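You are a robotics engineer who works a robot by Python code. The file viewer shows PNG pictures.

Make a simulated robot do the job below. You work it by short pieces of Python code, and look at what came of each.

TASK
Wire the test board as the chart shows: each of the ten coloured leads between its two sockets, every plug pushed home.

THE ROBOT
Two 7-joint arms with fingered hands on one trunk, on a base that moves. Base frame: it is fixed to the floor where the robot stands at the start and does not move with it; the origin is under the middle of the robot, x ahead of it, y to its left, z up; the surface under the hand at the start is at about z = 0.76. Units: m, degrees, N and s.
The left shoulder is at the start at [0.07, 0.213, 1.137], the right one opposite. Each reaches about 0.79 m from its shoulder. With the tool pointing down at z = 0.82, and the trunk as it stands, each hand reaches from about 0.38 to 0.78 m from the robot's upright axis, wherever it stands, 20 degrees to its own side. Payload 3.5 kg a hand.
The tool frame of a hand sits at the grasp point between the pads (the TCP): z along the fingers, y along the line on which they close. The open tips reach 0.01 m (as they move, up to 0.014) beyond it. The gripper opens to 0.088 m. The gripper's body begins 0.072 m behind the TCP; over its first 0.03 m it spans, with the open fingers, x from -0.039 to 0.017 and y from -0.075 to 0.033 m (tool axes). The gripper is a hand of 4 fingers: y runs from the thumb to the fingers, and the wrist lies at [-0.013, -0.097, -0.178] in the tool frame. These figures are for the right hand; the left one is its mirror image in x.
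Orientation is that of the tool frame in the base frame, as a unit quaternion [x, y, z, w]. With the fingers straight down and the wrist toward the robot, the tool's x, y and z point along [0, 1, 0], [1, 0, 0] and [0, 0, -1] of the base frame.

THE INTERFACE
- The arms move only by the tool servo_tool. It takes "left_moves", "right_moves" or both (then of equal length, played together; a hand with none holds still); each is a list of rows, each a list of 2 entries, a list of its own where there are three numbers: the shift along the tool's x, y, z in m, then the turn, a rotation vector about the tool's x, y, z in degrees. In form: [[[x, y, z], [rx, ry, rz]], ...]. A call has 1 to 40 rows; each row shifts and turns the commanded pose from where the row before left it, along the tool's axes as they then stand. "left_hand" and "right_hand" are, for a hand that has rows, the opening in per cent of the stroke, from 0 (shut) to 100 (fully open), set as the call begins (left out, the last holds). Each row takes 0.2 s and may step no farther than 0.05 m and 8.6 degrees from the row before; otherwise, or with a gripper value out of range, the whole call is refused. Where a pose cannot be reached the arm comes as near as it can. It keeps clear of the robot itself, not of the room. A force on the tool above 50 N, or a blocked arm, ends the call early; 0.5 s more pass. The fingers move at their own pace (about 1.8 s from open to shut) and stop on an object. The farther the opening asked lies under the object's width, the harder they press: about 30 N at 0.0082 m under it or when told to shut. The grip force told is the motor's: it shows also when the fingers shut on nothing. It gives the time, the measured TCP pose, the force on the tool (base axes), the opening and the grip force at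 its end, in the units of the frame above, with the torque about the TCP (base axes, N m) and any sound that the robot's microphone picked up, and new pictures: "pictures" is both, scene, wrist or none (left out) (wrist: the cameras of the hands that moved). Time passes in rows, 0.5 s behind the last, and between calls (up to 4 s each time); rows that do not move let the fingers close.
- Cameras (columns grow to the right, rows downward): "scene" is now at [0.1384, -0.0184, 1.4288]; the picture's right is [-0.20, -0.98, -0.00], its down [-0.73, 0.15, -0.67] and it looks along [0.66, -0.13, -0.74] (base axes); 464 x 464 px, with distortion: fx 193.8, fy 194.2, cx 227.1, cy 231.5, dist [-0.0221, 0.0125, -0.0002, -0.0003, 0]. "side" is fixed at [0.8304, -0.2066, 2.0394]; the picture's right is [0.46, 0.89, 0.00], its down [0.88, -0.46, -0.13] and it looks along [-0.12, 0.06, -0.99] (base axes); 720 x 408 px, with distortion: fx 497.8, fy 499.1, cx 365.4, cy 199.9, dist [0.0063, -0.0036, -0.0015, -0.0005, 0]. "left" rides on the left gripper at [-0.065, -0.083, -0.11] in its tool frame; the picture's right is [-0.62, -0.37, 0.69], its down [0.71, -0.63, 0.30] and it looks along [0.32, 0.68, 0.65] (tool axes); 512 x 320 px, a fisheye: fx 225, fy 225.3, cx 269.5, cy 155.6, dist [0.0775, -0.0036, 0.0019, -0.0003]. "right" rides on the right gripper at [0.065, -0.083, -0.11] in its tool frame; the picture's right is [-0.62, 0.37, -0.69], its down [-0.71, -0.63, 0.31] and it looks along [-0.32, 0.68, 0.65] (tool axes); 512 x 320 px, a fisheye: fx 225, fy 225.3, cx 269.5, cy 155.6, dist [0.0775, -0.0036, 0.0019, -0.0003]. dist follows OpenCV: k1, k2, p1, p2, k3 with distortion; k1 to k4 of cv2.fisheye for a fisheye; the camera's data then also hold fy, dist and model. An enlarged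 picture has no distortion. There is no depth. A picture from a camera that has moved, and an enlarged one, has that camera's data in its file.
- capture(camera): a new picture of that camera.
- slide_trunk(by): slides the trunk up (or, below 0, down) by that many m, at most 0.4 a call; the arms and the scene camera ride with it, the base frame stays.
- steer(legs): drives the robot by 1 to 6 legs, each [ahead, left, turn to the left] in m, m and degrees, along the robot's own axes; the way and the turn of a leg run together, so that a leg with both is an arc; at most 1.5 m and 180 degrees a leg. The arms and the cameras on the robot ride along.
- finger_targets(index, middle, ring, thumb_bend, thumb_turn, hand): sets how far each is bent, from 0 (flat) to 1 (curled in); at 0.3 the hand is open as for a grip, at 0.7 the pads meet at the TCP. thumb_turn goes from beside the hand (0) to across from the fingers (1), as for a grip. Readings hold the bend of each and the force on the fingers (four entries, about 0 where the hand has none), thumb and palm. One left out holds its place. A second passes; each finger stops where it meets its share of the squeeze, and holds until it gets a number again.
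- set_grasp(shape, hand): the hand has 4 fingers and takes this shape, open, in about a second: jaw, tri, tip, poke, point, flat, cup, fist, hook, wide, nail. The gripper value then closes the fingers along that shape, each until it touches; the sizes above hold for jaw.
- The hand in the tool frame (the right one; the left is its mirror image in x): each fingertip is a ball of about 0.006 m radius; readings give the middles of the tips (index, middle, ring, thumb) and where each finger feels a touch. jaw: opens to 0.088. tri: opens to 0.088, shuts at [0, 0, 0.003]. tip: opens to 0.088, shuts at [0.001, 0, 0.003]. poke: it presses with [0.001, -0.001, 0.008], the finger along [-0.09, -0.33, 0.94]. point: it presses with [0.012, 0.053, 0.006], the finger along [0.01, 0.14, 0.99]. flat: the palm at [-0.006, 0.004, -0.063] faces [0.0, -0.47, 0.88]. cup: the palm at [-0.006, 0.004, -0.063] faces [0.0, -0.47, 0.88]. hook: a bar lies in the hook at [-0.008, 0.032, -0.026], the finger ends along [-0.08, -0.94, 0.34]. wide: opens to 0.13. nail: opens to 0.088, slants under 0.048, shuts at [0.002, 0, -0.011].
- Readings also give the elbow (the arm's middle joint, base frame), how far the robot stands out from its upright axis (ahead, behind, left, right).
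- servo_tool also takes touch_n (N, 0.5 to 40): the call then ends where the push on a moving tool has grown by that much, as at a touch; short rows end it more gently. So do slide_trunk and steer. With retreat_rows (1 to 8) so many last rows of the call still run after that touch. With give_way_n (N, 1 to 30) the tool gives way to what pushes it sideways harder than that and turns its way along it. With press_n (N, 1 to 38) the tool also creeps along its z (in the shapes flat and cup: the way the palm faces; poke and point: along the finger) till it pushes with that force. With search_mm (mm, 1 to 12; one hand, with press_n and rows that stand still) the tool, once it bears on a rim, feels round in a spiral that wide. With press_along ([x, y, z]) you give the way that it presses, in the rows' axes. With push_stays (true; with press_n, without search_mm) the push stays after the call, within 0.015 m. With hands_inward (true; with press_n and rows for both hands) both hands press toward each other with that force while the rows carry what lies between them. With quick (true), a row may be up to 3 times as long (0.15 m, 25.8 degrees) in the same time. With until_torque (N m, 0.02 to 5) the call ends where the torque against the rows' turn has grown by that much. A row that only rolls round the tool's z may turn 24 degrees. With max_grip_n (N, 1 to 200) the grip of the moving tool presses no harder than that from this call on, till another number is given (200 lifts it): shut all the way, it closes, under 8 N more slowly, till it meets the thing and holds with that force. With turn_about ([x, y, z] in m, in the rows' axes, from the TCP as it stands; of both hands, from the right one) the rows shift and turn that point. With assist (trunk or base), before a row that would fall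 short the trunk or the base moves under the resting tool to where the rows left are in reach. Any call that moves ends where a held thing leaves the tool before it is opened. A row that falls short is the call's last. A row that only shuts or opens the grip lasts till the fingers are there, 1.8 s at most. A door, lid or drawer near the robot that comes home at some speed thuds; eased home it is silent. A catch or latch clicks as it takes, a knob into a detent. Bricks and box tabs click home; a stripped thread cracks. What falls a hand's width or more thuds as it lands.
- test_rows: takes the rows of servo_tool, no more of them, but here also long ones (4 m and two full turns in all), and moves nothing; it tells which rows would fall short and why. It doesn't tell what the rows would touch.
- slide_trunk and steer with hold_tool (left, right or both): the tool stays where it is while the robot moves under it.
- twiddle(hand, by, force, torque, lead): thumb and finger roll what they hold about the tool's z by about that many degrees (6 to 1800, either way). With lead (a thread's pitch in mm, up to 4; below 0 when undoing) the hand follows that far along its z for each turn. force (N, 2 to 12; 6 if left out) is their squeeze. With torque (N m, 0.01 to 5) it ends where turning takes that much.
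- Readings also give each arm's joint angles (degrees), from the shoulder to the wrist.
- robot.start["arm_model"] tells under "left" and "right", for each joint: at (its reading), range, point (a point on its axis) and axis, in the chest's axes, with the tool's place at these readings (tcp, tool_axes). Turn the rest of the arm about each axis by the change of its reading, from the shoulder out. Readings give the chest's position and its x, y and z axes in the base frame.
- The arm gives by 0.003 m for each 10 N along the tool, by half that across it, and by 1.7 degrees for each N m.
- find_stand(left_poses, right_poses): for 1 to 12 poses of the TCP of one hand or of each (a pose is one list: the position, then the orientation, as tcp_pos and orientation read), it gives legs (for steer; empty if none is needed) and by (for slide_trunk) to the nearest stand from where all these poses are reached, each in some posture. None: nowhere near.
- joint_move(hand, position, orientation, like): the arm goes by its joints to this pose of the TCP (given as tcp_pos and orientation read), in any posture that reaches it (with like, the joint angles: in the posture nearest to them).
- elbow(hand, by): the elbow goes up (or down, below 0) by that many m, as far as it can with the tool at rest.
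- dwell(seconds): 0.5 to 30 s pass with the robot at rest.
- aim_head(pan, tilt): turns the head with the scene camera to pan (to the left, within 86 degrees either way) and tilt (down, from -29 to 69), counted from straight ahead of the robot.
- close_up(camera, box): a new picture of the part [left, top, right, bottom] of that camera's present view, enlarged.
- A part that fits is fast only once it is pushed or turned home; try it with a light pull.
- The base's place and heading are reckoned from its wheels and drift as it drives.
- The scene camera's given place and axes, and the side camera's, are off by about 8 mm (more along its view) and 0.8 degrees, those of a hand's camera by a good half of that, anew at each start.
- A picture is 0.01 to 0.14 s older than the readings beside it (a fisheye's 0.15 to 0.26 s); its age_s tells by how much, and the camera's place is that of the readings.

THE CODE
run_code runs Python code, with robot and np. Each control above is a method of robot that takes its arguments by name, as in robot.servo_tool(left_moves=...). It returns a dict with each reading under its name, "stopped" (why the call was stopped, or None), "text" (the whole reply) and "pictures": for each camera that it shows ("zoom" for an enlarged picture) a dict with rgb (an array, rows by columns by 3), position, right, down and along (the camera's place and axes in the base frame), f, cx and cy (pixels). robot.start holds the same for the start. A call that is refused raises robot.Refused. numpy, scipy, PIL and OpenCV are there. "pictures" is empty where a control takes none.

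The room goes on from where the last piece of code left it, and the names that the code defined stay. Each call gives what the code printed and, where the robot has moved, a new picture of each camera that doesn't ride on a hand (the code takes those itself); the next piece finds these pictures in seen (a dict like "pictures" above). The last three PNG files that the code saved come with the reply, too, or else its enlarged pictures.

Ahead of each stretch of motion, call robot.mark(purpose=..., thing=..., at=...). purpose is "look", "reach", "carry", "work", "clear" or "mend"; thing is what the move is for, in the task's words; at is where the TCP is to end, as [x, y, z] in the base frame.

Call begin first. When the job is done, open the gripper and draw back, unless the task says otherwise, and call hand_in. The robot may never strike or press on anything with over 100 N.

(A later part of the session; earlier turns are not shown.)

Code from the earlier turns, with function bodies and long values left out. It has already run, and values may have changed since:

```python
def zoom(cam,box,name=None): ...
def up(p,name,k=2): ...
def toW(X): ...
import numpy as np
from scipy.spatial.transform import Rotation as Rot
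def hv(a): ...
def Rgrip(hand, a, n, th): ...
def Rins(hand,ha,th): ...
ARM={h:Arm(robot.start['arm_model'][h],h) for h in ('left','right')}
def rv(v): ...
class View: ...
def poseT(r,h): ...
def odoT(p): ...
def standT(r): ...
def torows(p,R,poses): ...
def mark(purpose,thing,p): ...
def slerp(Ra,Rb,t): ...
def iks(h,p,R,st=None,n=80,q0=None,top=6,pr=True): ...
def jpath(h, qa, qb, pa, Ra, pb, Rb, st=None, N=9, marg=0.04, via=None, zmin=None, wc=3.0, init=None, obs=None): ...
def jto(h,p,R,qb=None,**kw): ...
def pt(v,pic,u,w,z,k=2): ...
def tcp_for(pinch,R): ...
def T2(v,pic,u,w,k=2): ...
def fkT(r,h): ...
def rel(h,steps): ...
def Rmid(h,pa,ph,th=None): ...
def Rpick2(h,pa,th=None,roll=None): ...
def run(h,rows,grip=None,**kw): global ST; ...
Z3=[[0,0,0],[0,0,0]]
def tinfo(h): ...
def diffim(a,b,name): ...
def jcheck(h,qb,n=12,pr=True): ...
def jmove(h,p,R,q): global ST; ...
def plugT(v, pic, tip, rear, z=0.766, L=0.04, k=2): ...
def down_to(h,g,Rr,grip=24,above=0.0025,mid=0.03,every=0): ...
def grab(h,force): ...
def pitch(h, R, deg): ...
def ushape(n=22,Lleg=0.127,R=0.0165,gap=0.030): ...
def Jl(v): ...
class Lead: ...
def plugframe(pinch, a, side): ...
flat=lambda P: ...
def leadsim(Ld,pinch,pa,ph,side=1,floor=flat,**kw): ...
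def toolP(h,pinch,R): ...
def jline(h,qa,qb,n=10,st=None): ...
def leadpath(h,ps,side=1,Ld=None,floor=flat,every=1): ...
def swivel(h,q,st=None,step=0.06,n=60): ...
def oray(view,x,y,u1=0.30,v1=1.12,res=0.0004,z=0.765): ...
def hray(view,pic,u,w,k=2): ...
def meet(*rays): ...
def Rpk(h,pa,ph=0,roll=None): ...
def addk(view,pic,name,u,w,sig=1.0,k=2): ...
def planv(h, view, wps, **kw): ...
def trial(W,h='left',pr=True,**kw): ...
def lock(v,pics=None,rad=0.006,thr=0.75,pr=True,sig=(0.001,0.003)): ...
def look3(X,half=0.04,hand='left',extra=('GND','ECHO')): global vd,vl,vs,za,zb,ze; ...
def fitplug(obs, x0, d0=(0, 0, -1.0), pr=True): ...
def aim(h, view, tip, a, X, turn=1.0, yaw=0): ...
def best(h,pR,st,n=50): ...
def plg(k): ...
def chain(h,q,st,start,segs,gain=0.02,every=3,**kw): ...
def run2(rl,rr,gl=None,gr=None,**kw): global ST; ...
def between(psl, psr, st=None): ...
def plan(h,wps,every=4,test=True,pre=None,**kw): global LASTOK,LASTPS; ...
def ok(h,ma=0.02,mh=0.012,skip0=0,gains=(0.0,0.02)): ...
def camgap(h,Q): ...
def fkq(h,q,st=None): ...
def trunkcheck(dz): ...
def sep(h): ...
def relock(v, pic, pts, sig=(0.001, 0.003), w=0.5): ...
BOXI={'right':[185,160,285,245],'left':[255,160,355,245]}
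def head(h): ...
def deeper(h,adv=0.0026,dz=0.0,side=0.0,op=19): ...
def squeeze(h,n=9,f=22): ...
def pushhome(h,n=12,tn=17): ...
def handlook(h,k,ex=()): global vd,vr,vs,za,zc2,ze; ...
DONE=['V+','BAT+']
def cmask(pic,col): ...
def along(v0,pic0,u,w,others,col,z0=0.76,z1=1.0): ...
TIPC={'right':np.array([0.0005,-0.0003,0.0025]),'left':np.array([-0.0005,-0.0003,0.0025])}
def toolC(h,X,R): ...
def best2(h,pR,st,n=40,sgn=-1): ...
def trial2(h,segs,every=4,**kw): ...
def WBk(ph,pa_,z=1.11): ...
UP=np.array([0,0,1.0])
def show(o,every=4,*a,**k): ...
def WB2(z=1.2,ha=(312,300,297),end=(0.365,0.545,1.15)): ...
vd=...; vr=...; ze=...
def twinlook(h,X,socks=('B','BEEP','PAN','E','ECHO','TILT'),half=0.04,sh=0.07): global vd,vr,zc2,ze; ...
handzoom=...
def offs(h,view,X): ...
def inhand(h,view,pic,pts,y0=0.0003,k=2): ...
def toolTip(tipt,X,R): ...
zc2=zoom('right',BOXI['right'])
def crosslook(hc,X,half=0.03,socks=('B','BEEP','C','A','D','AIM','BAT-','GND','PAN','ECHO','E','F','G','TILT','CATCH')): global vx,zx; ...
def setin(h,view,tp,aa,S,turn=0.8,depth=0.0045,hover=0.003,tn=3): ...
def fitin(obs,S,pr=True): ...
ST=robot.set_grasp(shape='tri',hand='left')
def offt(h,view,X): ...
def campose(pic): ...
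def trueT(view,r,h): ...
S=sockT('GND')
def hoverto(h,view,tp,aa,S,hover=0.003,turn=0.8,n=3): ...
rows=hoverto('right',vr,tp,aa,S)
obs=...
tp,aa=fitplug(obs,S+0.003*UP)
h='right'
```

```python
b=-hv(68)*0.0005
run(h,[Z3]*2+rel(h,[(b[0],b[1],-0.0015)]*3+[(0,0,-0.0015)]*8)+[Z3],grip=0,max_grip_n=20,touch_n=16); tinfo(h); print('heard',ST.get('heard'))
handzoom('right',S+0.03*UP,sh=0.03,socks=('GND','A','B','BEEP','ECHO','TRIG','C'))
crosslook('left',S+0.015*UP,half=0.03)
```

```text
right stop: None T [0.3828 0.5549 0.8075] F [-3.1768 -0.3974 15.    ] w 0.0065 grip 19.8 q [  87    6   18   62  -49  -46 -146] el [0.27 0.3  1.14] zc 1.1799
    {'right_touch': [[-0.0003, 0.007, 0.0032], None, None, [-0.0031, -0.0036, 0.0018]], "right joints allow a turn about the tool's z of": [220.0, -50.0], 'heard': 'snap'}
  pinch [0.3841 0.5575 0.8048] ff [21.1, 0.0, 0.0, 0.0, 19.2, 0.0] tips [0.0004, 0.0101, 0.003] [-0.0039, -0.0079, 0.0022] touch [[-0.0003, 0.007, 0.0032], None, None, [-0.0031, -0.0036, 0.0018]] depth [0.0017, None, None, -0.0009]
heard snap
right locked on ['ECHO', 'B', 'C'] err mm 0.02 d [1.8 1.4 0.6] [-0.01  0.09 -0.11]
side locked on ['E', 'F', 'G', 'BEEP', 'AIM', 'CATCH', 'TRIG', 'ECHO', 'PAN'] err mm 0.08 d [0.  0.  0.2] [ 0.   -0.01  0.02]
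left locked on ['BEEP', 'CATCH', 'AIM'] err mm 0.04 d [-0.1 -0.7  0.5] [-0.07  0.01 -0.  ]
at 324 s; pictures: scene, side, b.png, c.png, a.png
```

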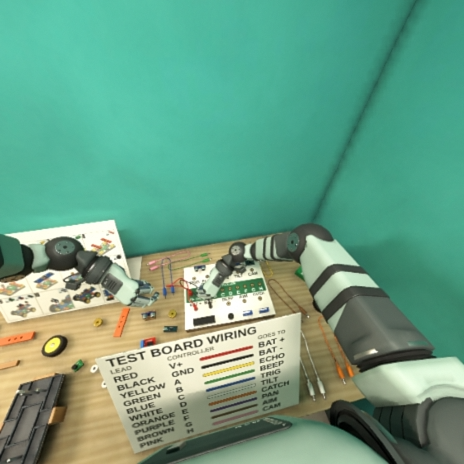

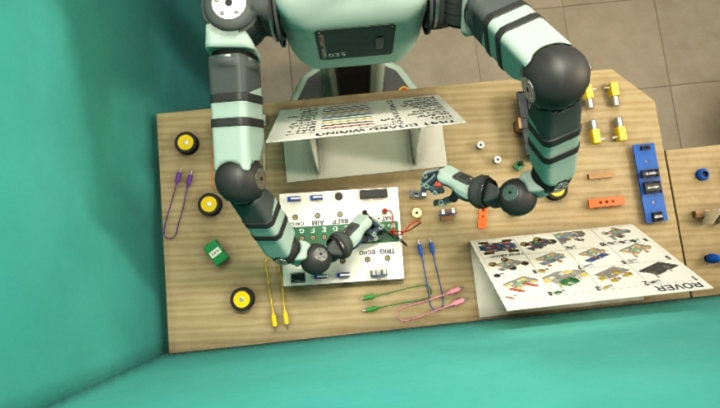

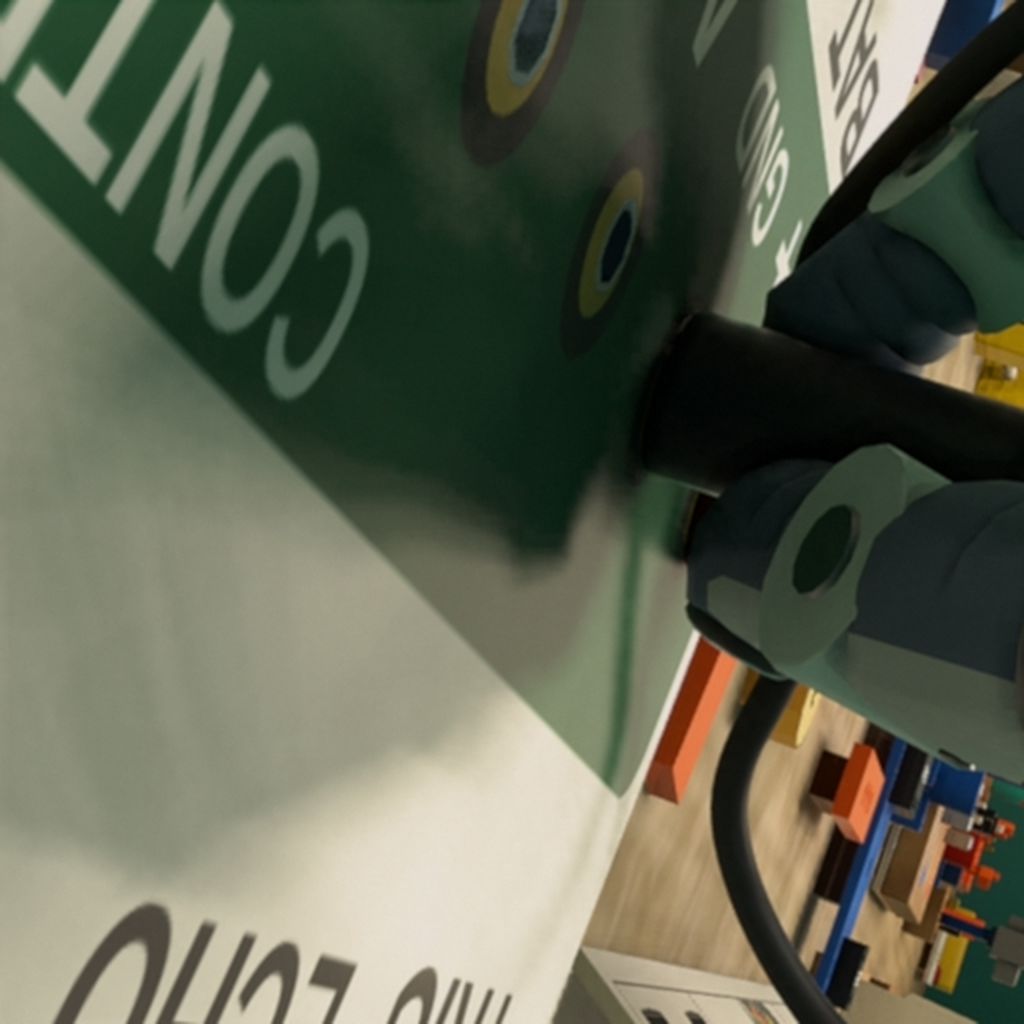

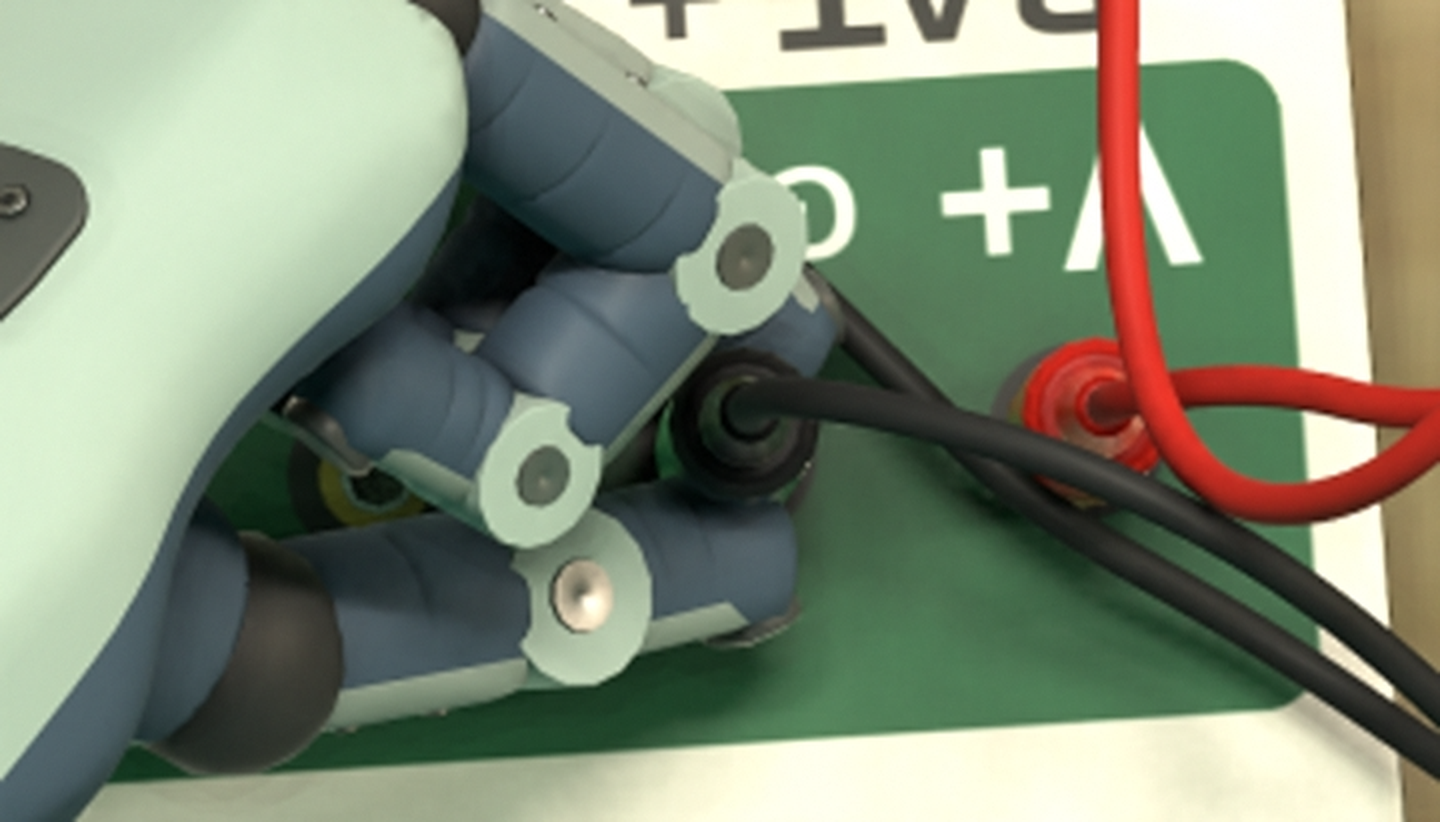

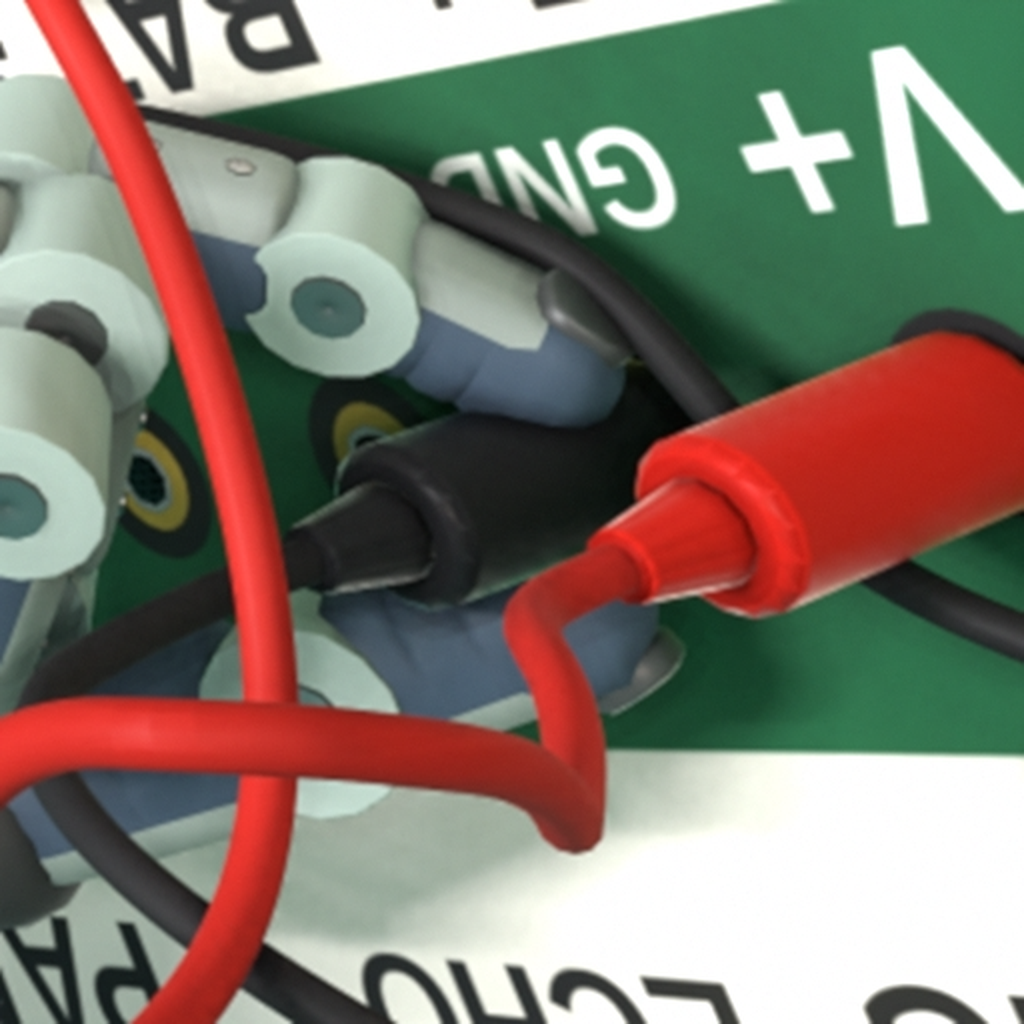

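```python
DONE.append('GND')
def toplook(X,half=0.06,name='c.png'):
    global vd,ze
    vd=View('side'); vd.zoomat(toW(np.array([0.38,0.46,0.8])),0.13); ze=vd.zoomat(toW(np.array(X)),half); lock(vd); up(ze,name,2)
toplook((0.50,0.29,0.765),0.09)
```

```text
side locked on ['E', 'F', 'G', 'BEEP', 'AIM', 'CATCH', 'TRIG', 'ECHO', 'PAN'] err mm 0.08 d [0.  0.  0.2] [ 0.   -0.01  0.02]
at 324 s; pictures: c.png
```

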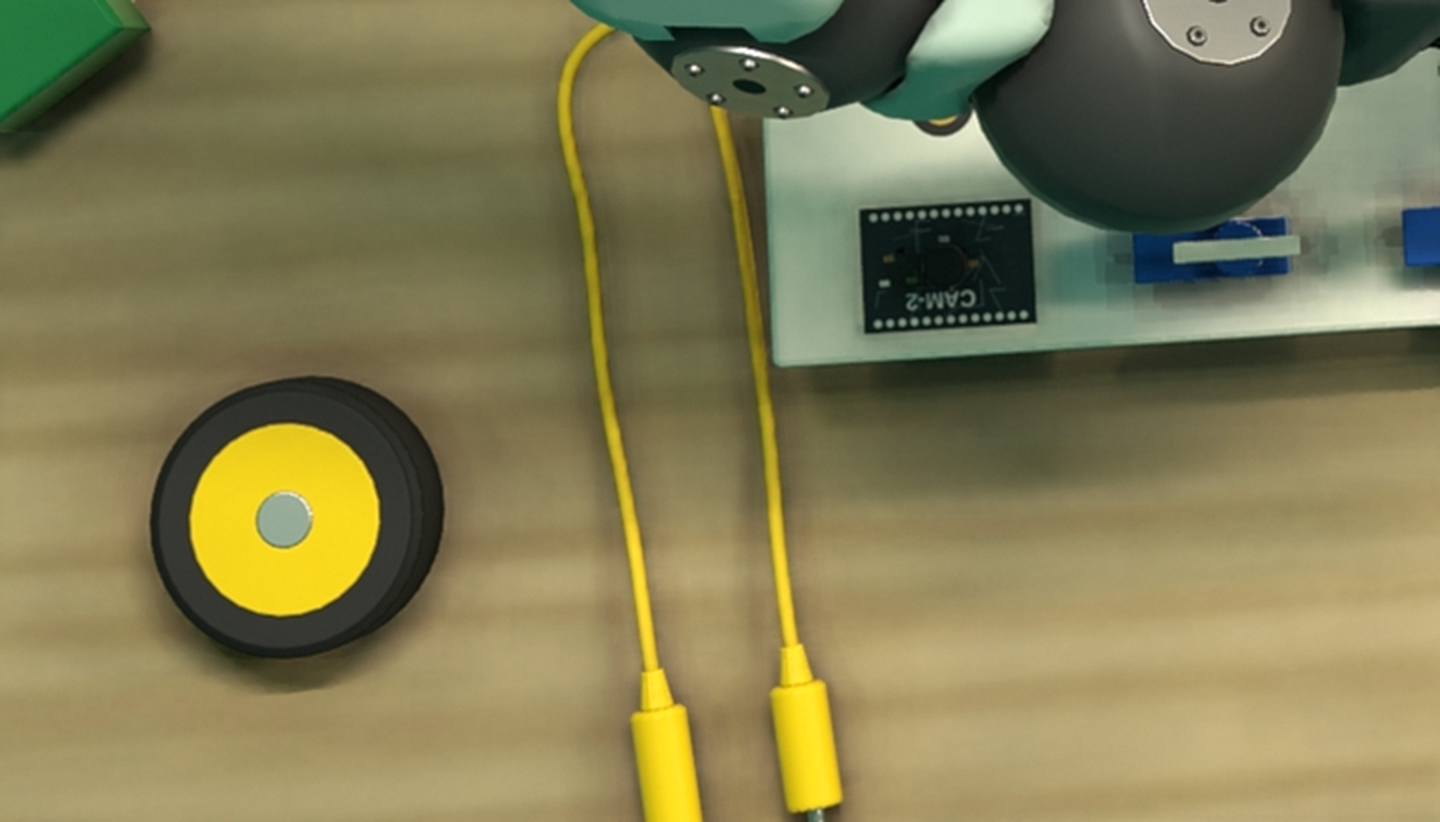

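```python
ZP=0.7665
def flat(view,pic,face,rear):
    f=pt(view,pic,*face,ZP); r=pt(view,pic,*rear,ZP); a=(f-r)/np.linalg.norm(f-r)
    m=(f+r)/2; tip=m+a*0.026; pa=np.degrees(np.arctan2(a[1],a[0]))
    print('len %.1f tip'%(1000*np.linalg.norm(f-r)),tip,'pa %.1f'%pa); return tip,a,pa
tipY,aY,paY=flat(vd,ze,(816,806),(799,684))
gY=tipY-aY*0.031
h='right'
p,R=poseT(ST,h); z_=R[:,2]
Rp=Rpk(h,paY)
W=[(p-z_*0.018+0.003*UP,R),(p-z_*0.07+0.004*UP,R),toolC(h,(0.42,0.41,0.93),slerp(R,Rp,0.35)),toolC(h,(0.50,0.33,0.91),slerp(R,Rp,0.78)),toolC(h,gY+0.07*UP,Rp),toolC(h,gY+0.022*UP,Rp)]
rows=plan(h,W,vmax=0.035,every=3); print(ok(h,0.02,-0.02))
```

```text
len 25.7 tip [0.596  0.3034 0.7665] pa 3.6
gain 0.0 arm -0.032 chart @26 hand 0.004 plugs @0 maxerr 0.062 end q [  53  -21 -145   28  -54   -4 -139]
   0 [0.381 0.55  0.814] q [  88    6   18   64  -49  -45 -146] e 0.000 arm 0.068 chart hand 0.004 plugs self 0.07
   3 [0.368 0.486 0.878] q [ 104   12    9   81  -52  -46 -150] e 0.000 arm 0.119 chart hand 0.047 plugs self 0.08
   6 [0.388 0.447 0.914] q [ 114    5    0   80  -54  -53 -154] e 0.000 arm 0.139 chart hand 0.080 plugs self 0.06
   9 [0.411 0.419 0.931] q [ 119   -8  -14   76  -59  -54 -158] e 0.000 arm 0.147 wallB hand 0.110 plugs self 0.04
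   12 [0.437 0.386 0.931] q [ 119  -21  -29   76  -58  -48 -170] e 0.000 arm 0.148 wallB hand 0.106 partsF self 0.01
   15 [0.463 0.358 0.925] q [ 108  -21  -43   57  -65  -52 -170] e 0.035 arm 0.113 wallB hand 0.100 partsF self 0.02
   18 [0.493 0.333 0.914] q [  96  -21  -64   39  -71  -45 -170] e 0.058 arm 0.095 wallB hand 0.100 wallB self 0.03
   21 [0.533 0.313 0.89 ] q [  75  -21 -145   11  -82    9 -134] e 0.053 arm 0.053 chart hand 0.091 board self 0.02
   24 [0.563 0.301 0.825] q [  59  -21 -145   23  -61   -4 -138] e 0.045 arm -0.009 chart hand 0.042 board self 0.01
   26 [0.563 0.301 0.79 ] q [  53  -21 -145   28  -54   -4 -139] e 0.034 arm -0.032 chart hand 0.017 partsF self 0.00
gain 0.02 arm -0.032 chart @26 hand 0.004 plugs @0 maxerr 0.058 end q [  53  -21 -145   28  -54   -4 -139]
27 rows: right hand would fall short: row 14, 15, 16, 17, 18, 19, 20, 21, 22, 23, 24, 25, 26, 27 (row 14: the arm would meet the robot's body; short by 0.013 m and 7.0 degrees; another posture of the arm reaches the last pose; with assist the robot looks for a place from which the rows are in reach)
NOT RUN: margins too small or out of reach
False
at 324 s; pictures: scene, side
```

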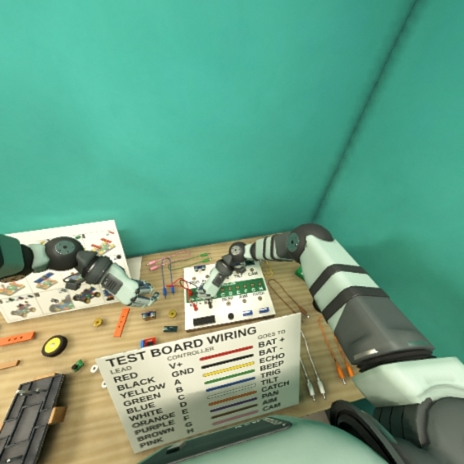

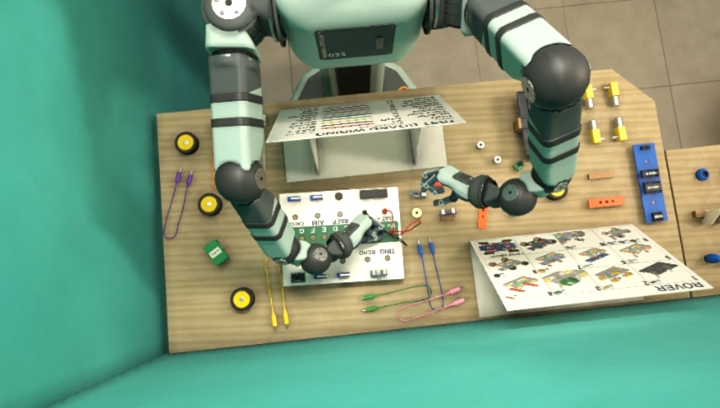

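```python
pk,Rp=toolC(h,gY,Rpk(h,paY))
s1=iks(h,pk,Rp)
print('theta -47'); Rn=Rgrip(h,hv(paY),-UP,-47); s2=iks(h,*toolC(h,gY,Rn))
print('left +47'); s3=iks('left',*toolC('left',gY,Rpk('left',paY)))
print(np.degrees(ARM['right'].lo),np.degrees(ARM['right'].hi)); print(standT(ST))
```

```text
ik [78  4 44 50 56 35 72] jm 27 cl 0.031 chart self 0.06 [0.27 0.32 1.1 ]
  ik [71 13 68 52 53 52 51] jm 31 cl 0.021 chart self 0.07 [0.26 0.28 1.08]
  ik [ 50  23 105  63   8  74 -13] jm 41 cl 0.018 chart self 0.08 [0.21 0.23 1.01]
  ik [58 22 95 59 32 70 15] jm 45 cl 0.017 chart self 0.08 [0.23 0.24 1.03]
  ik [82 -6 20 52 52 18 90] jm 17 cl 0.034 partsF self 0.04 [0.27 0.36 1.11]
  ik [ 44  20 111  62 -17  73 -39] jm 36 cl 0.009 chart self 0.07 [0.19 0.24 0.98]
theta -47
  ik [  75   29   38   45  -28  -27 -133] jm 39 cl 0.070 chart self 0.11 [0.24 0.19 1.09]
  ik [  75   23   15   35  -47  -19 -111] jm 33 cl 0.055 chart self 0.10 [0.24 0.21 1.08]
  ik [ 54  29 127  34  48 -18 148] jm 20 cl 0.048 chart self 0.10 [0.21 0.2  1.04]
  ik [ 70  18  -5  19 -58  -8 -89] jm 17 cl 0.034 chart self 0.09 [0.24 0.22 1.06]
  ik [  67   36   74   49    5  -30 -165] jm 7 cl 0.075 chart self 0.12 [0.22 0.17 1.08]
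  ik [ 58  34 105  43  31 -26 168] jm 4 cl 0.065 chart self 0.11 [0.21 0.18 1.05]
left +47
no IK
[ -66.  -23. -147.    2.  -84. -115. -172.] [170. 147. 147. 144.  84. 115. 172.]
(np.float64(-0.08147599549488498), np.float64(0.5309204527345986), np.float64(-0.2715230649208815), 1.1799)
at 324 s; pictures: none, as the robot has not moved
```

```python
def Rzr(h,hd,pit,roll):
    R=Rins(h,hd,90-pit); return R@rv(np.array([0,0,np.radians(roll)]))
print(np.degrees(np.linalg.norm(Rot.from_matrix(Rzr(h,paY,47,180).T@Rp).as_rotvec())))
for sg in (1,-1):
    W=[(p-z_*0.018+0.003*UP,R),(p-z_*0.07+0.004*UP,R),toolC(h,(0.41,0.42,0.94),Rzr(h,55,45,sg*35)),toolC(h,(0.47,0.36,0.94),Rzr(h,35,47,sg*90)),toolC(h,(0.53,0.32,0.90),Rzr(h,15,47,sg*145)),toolC(h,gY+0.065*UP,Rp),toolC(h,gY+0.022*UP,Rp)]
    rows=plan(h,W,vmax=0.035,wmax=8.3,every=4); print(ok(h,0.02,-0.02))
```

```text
1.5000000000000044
gain 0.0 arm 0.024 chart @35 hand 0.004 plugs @0 maxerr 0.000 end q [ 47  24 110  68  -3  77 -27]
   0 [0.381 0.55  0.814] q [  88    6   18   64  -49  -45 -146] e 0.000 arm 0.068 chart hand 0.004 plugs self 0.07
   4 [0.374 0.471 0.898] q [ 106   19   12   85  -51  -45 -145] e 0.000 arm 0.127 chart hand 0.069 plugs self 0.10
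   8 [0.402 0.428 0.94 ] q [ 109   36   19   92  -45  -40 -129] e 0.000 arm 0.123 wallR hand 0.117 plugs self 0.13
   12 [0.431 0.393 0.942] q [ 104   49   27   97  -41  -25 -117] e 0.000 arm 0.073 wallR hand 0.111 partsF self 0.15
   16 [0.456 0.369 0.942] q [  98   57   35  106  -38   -1 -105] e 0.000 arm 0.051 wallR hand 0.109 partsF self 0.16
   20 [0.485 0.346 0.938] q [ 92  57  44 110 -37  27 -89] e 0.000 arm 0.052 wallR hand 0.106 gus self 0.16
   24 [0.511 0.329 0.919] q [ 83  50  54 108 -36  57 -71] e 0.000 arm 0.077 wallR hand 0.093 partsF self 0.15
   28 [0.537 0.314 0.893] q [ 63  44  87  99 -10  76 -45] e 0.000 arm 0.080 chart hand 0.081 partsF self 0.13
   32 [0.56  0.302 0.854] q [ 48  29 115  81  -6  85 -38] e 0.000 arm 0.043 chart hand 0.062 board self 0.10
   35 [0.563 0.301 0.79 ] q [ 46  24 111  68  -8  77 -31] e 0.000 arm 0.022 chart hand 0.017 partsF self 0.08
gain 0.02 arm 0.022 chart @35 hand 0.004 plugs @0 maxerr 0.000 end q [ 46  24 111  68  -8  77 -31]
36 rows: every row is in reach
True
gain 0.0 arm -0.032 chart @26 hand 0.004 plugs @0 maxerr 0.071 end q [  53  -21 -145   28  -54   -4 -139]
   0 [0.381 0.55  0.814] q [  88    6   18   64  -49  -45 -146] e 0.000 arm 0.067 chart hand 0.004 plugs self 0.07
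   4 [0.374 0.471 0.899] q [ 110   12    5   85  -53  -45 -153] e 0.000 arm 0.132 chart hand 0.067 plugs self 0.08
   8 [0.412 0.415 0.942] q [ 123   -2  -16   88  -60  -38 -164] e 0.000 arm 0.156 chart hand 0.114 plugs self 0.05
   12 [0.451 0.374 0.942] q [ 118  -21  -41   82  -69  -27 -170] e 0.011 arm 0.148 chart hand 0.107 partsF self 0.01
   16 [0.493 0.341 0.933] q [ 104  -21  -61   57  -73  -26 -170] e 0.054 arm 0.114 wallB hand 0.108 partsF self 0.03
   20 [0.533 0.317 0.896] q [  70  -21 -145   35  -82   26 -147] e 0.057 arm 0.032 chart hand 0.091 partsF self 0.02
   24 [0.563 0.301 0.824] q [  59  -21 -145   23  -61   -4 -138] e 0.044 arm -0.010 chart hand 0.041 wheels self 0.01
   26 [0.563 0.301 0.79 ] q [  53  -21 -145   28  -54   -4 -139] e 0.034 arm -0.032 chart hand 0.017 partsF self 0.00
gain 0.02 arm -0.032 chart @26 hand 0.004 plugs @0 maxerr 0.067 end q [  53  -21 -145   28  -54   -4 -139]
27 rows: right hand would fall short: row 13, 14, 15, 16, 17, 18, 19, 20, 21, 22, 23, 24, 25, 27 (row 13: the arm would meet the robot's body; short by 0.01 m and 6.0 degrees; another posture of the arm reaches the last pose; with assist the robot looks for a place from which the rows are in reach)
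NOT RUN: margins too small or out of reach
False
at 324 s; pictures: scene, side
```

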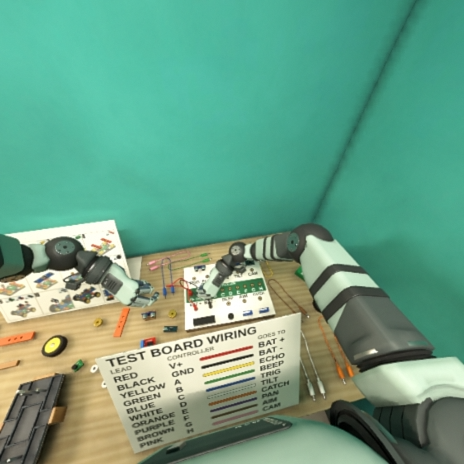

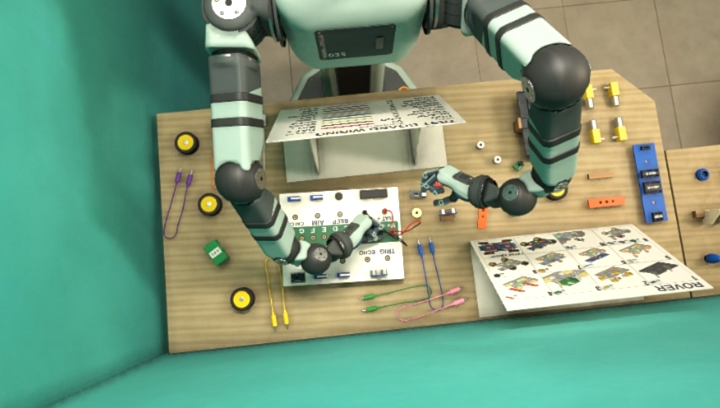

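```python
tipY2,aY2,paY2=flat(vd,ze,(676,830),(659,708))
q0=np.array(ST['right_joint angles']); st=standT(ST)
def Wto(g,pa):
    Rp=Rpk(h,pa)
    return [(p-z_*0.018+0.003*UP,R),(p-z_*0.07+0.004*UP,R),toolC(h,(0.41,0.42,0.94),Rzr(h,55,45,35)),toolC(h,(0.47,0.35,0.945),Rzr(h,35,47,90)),toolC(h,g+np.array([-0.03,0.01,0.135]),Rzr(h,15,47,145)),toolC(h,g+0.065*UP,Rp),toolC(h,g,Rp)]
def Wback(g,pa):
    Rp=Rpk(h,pa)
    return [toolC(h,g+np.array([-0.003,0,0.05]),Rp),toolC(h,g+np.array([-0.03,0,0.15]),Rzr(h,12,46,160)),toolC(h,g+np.array([-0.07,0.01,0.27]),Rzr(h,28,45,115)),toolC(h,(0.47,0.34,1.11),Rzr(h,48,44,60)),toolC(h,(0.45,0.42,1.13),Rzr(h,62,43,18)),toolC(h,(0.443,0.474,1.12),Rzr(h,68,43,0))]
for g,pa in ((gY,paY),(tipY2-aY2*0.031,paY2)):
    trial2(h,[Wto(g,pa),Wback(g,pa)],every=6,vmax=0.035,wmax=8.3)
```

```text
len 25.7 tip [0.5981 0.2735 0.7665] pa 3.8
   0 [0.381 0.55  0.814] q [  88    6   18   64  -49  -45 -146] e 0.000 arm 0.067 chart hand 0.004 plugs self 0.07
   1 [0.387 0.448 0.922] q [ 108   28   15   88  -48  -44 -137] e 0.000 arm 0.136 chart hand 0.097 plugs self 0.11
   2 [0.43  0.39  0.945] q [ 105   49   26   97  -41  -26 -118] e 0.000 arm 0.072 wallR hand 0.114 partsF self 0.15
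   3 [0.469 0.349 0.947] q [ 98  59  38 108 -36  10 -97] e 0.000 arm 0.043 wallR hand 0.109 gus self 0.17
   4 [0.513 0.32  0.924] q [ 85  52  52 108 -34  53 -70] e 0.000 arm 0.070 wallR hand 0.102 partsF self 0.15
   5 [0.55  0.305 0.881] q [ 55  39 102  92   1  80 -35] e 0.000 arm 0.078 chart hand 0.083 wallB self 0.12
   6 [0.563 0.301 0.768] q [ 47  22 108  63  -3  74 -24] e 0.000 arm 0.016 chart hand -0.001 board self 0.08
   7 [0.54  0.301 0.899] q [ 54  41 107  97   6  83 -33] e 0.000 arm 0.079 chart hand 0.093 wallB self 0.13
   8 [0.507 0.305 0.998] q [ 90  61  65 118 -11  58 -57] e 0.000 arm 0.042 wallR hand 0.108 chart self 0.17
   9 [0.484 0.317 1.07 ] q [103  74  62 116  -8  10 -87] e 0.000 arm 0.011 wallR hand 0.138 chart self 0.18
   10 [0.469 0.339 1.112] q [ 111   66   63   96   -1  -39 -111] e 0.000 arm 0.028 wallR hand 0.156 wallR self 0.17
   11 [0.451 0.407 1.132] q [ 118   46   54   80   -7  -68 -133] e 0.000 arm 0.093 wallR hand 0.142 wallB self 0.14
   12 [0.442 0.473 1.122] q [ 120   28   44   72  -23  -77 -140] e 0.000 arm 0.116 wallB hand 0.115 wallB self 0.10
   12 [0.442 0.473 1.122] q [ 120   28   44   72  -23  -77 -140] e 0.000 arm 0.116 wallB hand 0.115 wallB self 0.10
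72 k 2 every row is in reach
   0 [0.381 0.55  0.814] q [  88    6   18   64  -49  -45 -146] e 0.000 arm 0.068 chart hand 0.004 plugs self 0.07
   1 [0.387 0.448 0.923] q [ 108   28   15   88  -48  -44 -137] e 0.000 arm 0.136 chart hand 0.097 plugs self 0.11
   2 [0.43  0.391 0.945] q [ 105   49   26   98  -40  -25 -117] e 0.000 arm 0.072 wallR hand 0.114 partsF self 0.15
   3 [0.47  0.348 0.947] q [ 98  59  38 108 -36  10 -97] e 0.000 arm 0.043 wallR hand 0.109 gus self 0.17
   4 [0.515 0.297 0.924] q [ 87  55  51 107 -33  49 -69] e 0.000 arm 0.060 wallR hand 0.109 wallB self 0.16
   5 [0.552 0.275 0.882] q [ 58  43 101  92  13  76 -24] e 0.000 arm 0.091 chart hand 0.081 wallB self 0.13
   6 [0.565 0.271 0.768] q [ 50  27 106  63   9  71 -13] e 0.000 arm 0.033 chart hand 0.009 wheels self 0.09
   7 [0.542 0.271 0.899] q [ 57  45 107  96  21  78 -19] e 0.000 arm 0.098 chart hand 0.091 wallB self 0.13
   8 [0.509 0.275 0.999] q [ 95  65  60 117 -11  52 -56] e 0.000 arm 0.031 wallR hand 0.115 wallB self 0.17
   9 [0.485 0.293 1.07 ] q [107  76  59 113  -8   5 -87] e 0.000 arm 0.007 wallR hand 0.140 wallB self 0.19
   10 [0.469 0.339 1.112] q [ 113   66   60   96   -3  -38 -110] e 0.000 arm 0.028 wallR hand 0.156 wallR self 0.17
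   11 [0.451 0.407 1.132] q [ 118   45   53   80   -9  -68 -131] e 0.000 arm 0.094 wallR hand 0.142 wallB self 0.14
   12 [0.442 0.473 1.122] q [ 120   28   44   72  -24  -77 -139] e 0.000 arm 0.116 wallB hand 0.115 wallB self 0.10
   12 [0.442 0.473 1.122] q [ 120   28   44   72  -24  -77 -139] e 0.000 arm 0.116 wallB hand 0.115 wallB self 0.10
72 k 2 every row is in reach
at 324 s; pictures: scene, side
```

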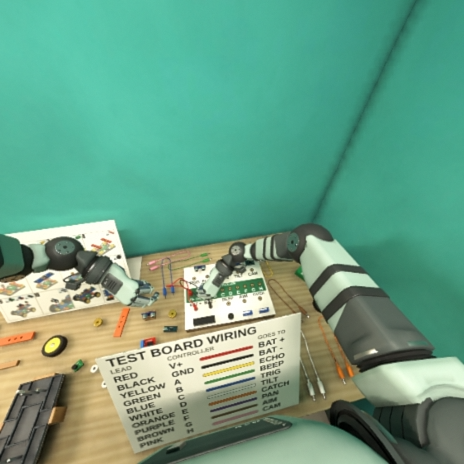

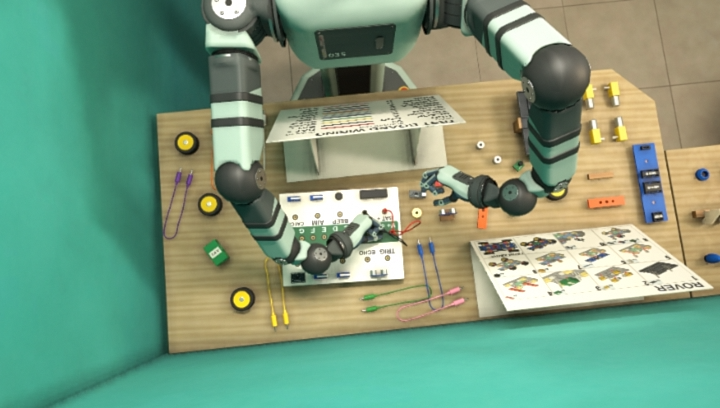

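```python
gY=tipY2-aY2*0.031; paY=paY2
W=Wto(gY,paY)[:-1]+[toolC(h,gY+0.02*UP,Rpk(h,paY))]
rows=plan(h,W,vmax=0.035,wmax=8.3,every=0)
if ok(h,0.02,-0.02):
    mark('clear','black lead plug in GND',W[1][0])
    run(h,[Z3]*2+rows[:4],grip=24)
    mark('reach','yellow lead plug',toolC(h,gY,Rpk(h,paY))[0])
    run(h,rows[4:]+[Z3]*2,grip=21)
    vr=View(h); zc2=zoom(h,BOXI[h]); up(zc2,'b.png',2); up(vr.full,'a.png',2)
    toplook(gY,0.05)
```

```text
gain 0.0 arm 0.041 chart @36 hand 0.004 plugs @0 maxerr 0.000 end q [ 51  28 107  67  16  73  -8]
gain 0.02 arm 0.040 chart @36 hand 0.004 plugs @0 maxerr 0.000 end q [ 50  28 109  68  10  74 -14]
37 rows: every row is in reach
right stop: None T [0.3678 0.4863 0.8719] F [-0.2228  0.0194  0.7   ] w 0.021 grip 0.0 q [ 104   13    8   82  -54  -43 -148] el [0.27 0.25 1.22] zc 1.1807
    {"right joints allow a turn about the tool's z of": [170.0, -40.0]}
right stop: None T [0.5629 0.2698 0.7841] F [-0.0755 -0.3526 -0.2   ] w 0.0181 grip 0.0 q [ 51  29 107  69  14  74  -9] el [0.2  0.2  1.02] zc 1.1799
    {'left_mean force': [0.1, 0.28, 0.27], 'right_mean force': [-0.06, -0.27, -0.17], "right joints allow a turn about the tool's z of": [40.0, -290.0]}
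side locked on ['A', 'B', 'C', 'D', 'E', 'F', 'G', 'BEEP', 'AIM', 'CATCH', 'TRIG', 'ECHO', 'PAN', 'TILT'] err mm 0.05 d [0.  0.  0.2] [ 0.   -0.01  0.02]
at 334 s; pictures: scene, side, b.png, a.png, c.png
```

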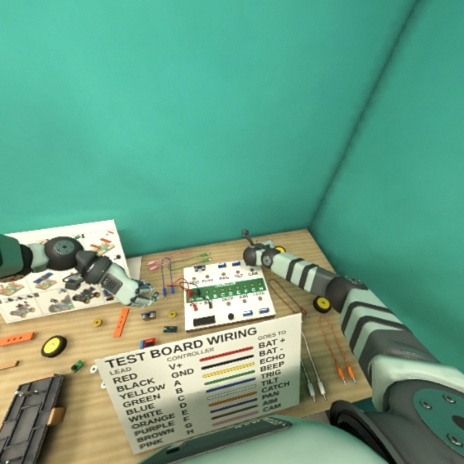

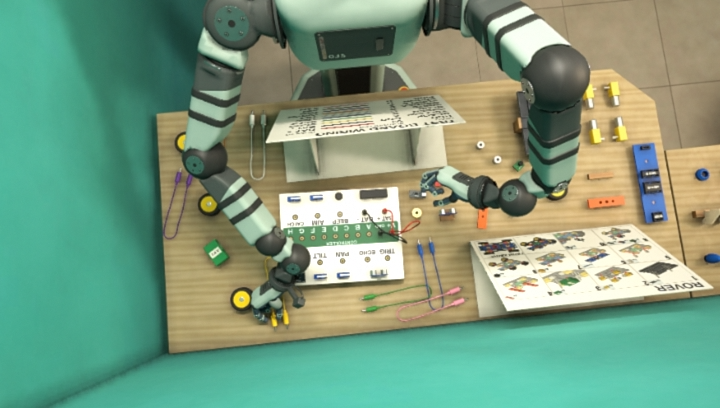

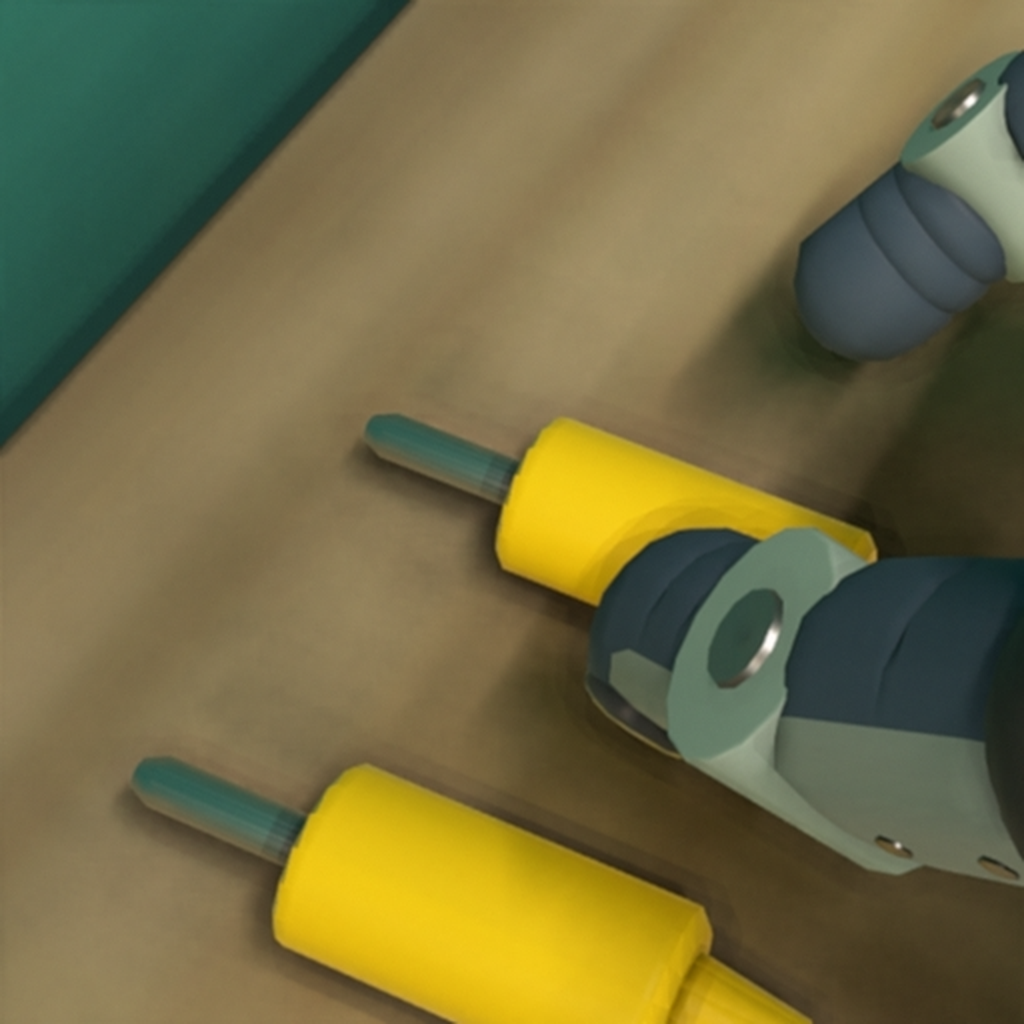

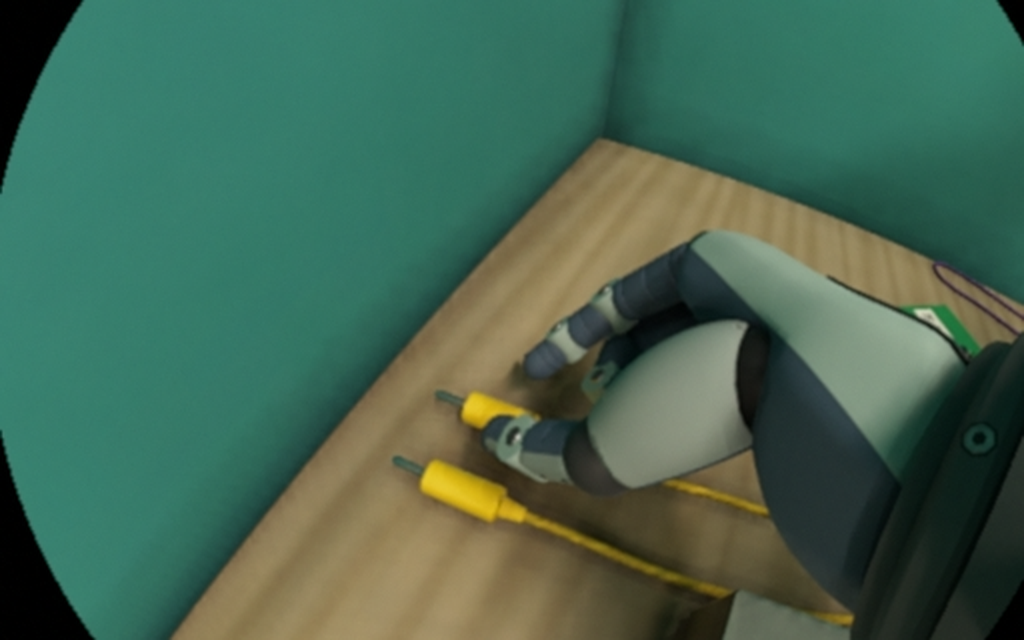

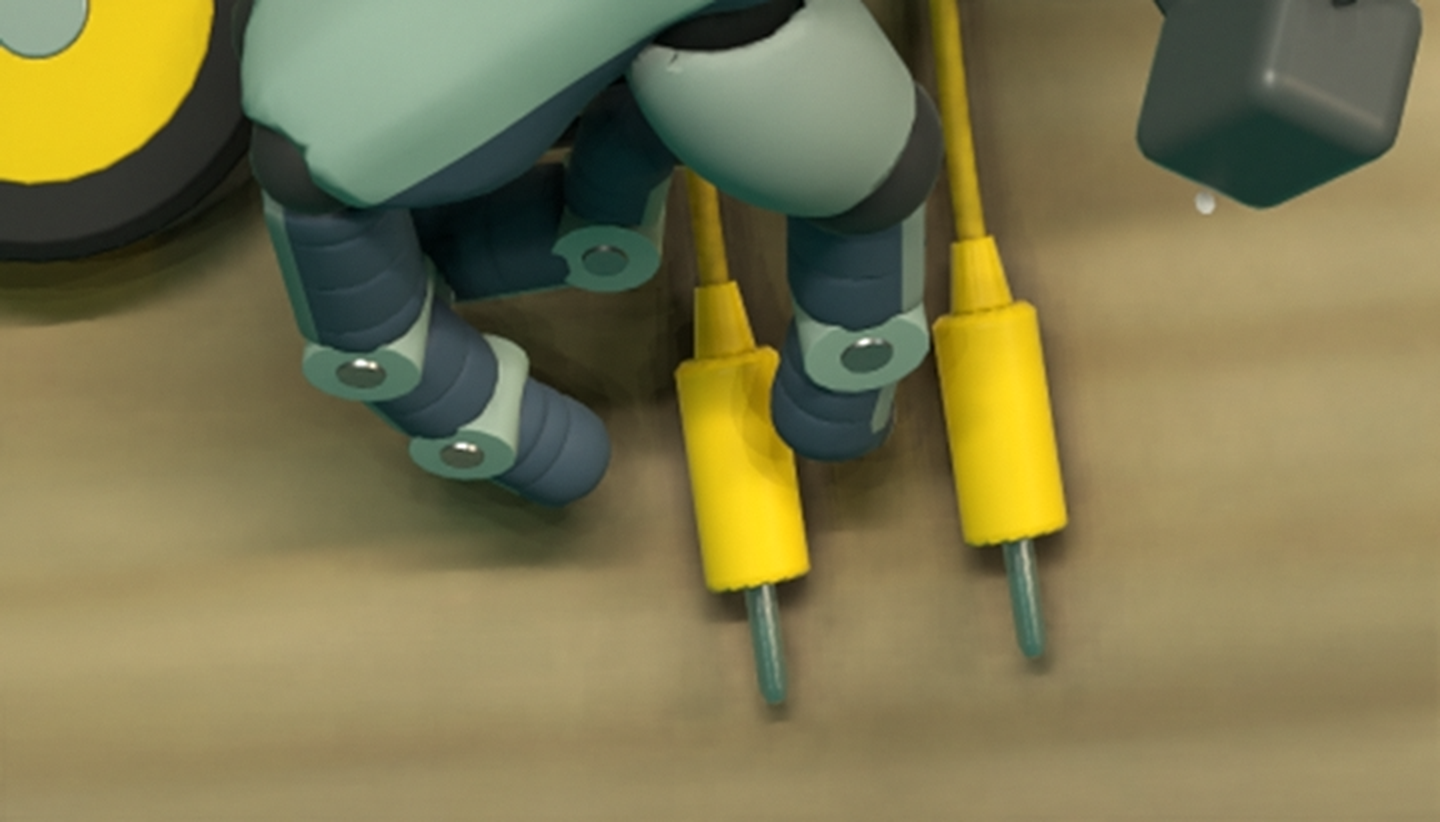

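```python
tipY,aY,paY=flat(vd,ze,(758,582),(728,358))
c=(pt(vd,ze,558,453,0.783)+pt(vd,ze,833,403,0.783))/2; gY=tipY-aY*0.031
print(c,gY, 'hand cam:', pt(vr,zc2,364,428,ZP)-tipY, trueT(vr,ST,h)[0]+trueT(vr,ST,h)[1]@TIPC[h])
d=gY-c
mark('reach','yellow lead plug',toolC(h,gY,Rpk(h,paY))[0])
run(h,rel(h,[(d[0]*0.6,d[1]*0.6,-0.002),(d[0]*0.4,d[1]*0.4,-0.004),(0,0,-0.004),(0,0,-0.002)]+[(0,0,-0.0015)]*5),touch_n=2.5); tinfo(h)
zc2=zoom(h,BOXI[h]); up(zc2,'b.png',2); toplook(gY,0.035)
```

```text
len 25.6 tip [0.5988 0.2732 0.7665] pa 3.5
[0.5661 0.2697 0.783 ] [0.5679 0.2713 0.7665] hand cam: [0.0001 0.0008 0.    ] [0.5651 0.2698 0.7821]
right stop: stopped in row 7 (right hand): the force on the tool changed by as much as was asked; the commanded pose now lies on the row's line, as far along as the tool got T [0.565  0.2702 0.769 ] F [0.2615 0.4262 0.3   ] w 0.0186 grip 0.0 q [ 51  28 105  65  13  72  -9] el [0.2  0.21 1.01] zc 1.1799
    {'right_touch': [None, None, None, [-0.0055, -0.0168, 0.0097]], "right joints allow a turn about the tool's z of": [40.0, -250.0], 'stopped in row 7 (right hand)': "the force on the tool changed by as much as was asked; the commanded pose now lies on the row's line, as far along as the tool got"}
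  pinch [0.5677 0.2707 0.7661] ff [0.0, 0.0, 0.1, 0.1, 0.5, 0.1] tips [-0.0007, 0.0154, 0.0022] [0.0006, -0.0164, 0.0035] touch [None, None, None, [-0.0055, -0.0168, 0.0097]] depth [None, None, None, 0.0106]
side locked on ['A', 'B', 'C', 'D', 'E', 'F', 'G', 'BEEP', 'AIM', 'CATCH', 'TRIG', 'ECHO', 'PAN', 'TILT'] err mm 0.05 d [0.  0.  0.2] [ 0.   -0.01  0.02]
at 336 s; pictures: scene, side, b.png, c.png
```

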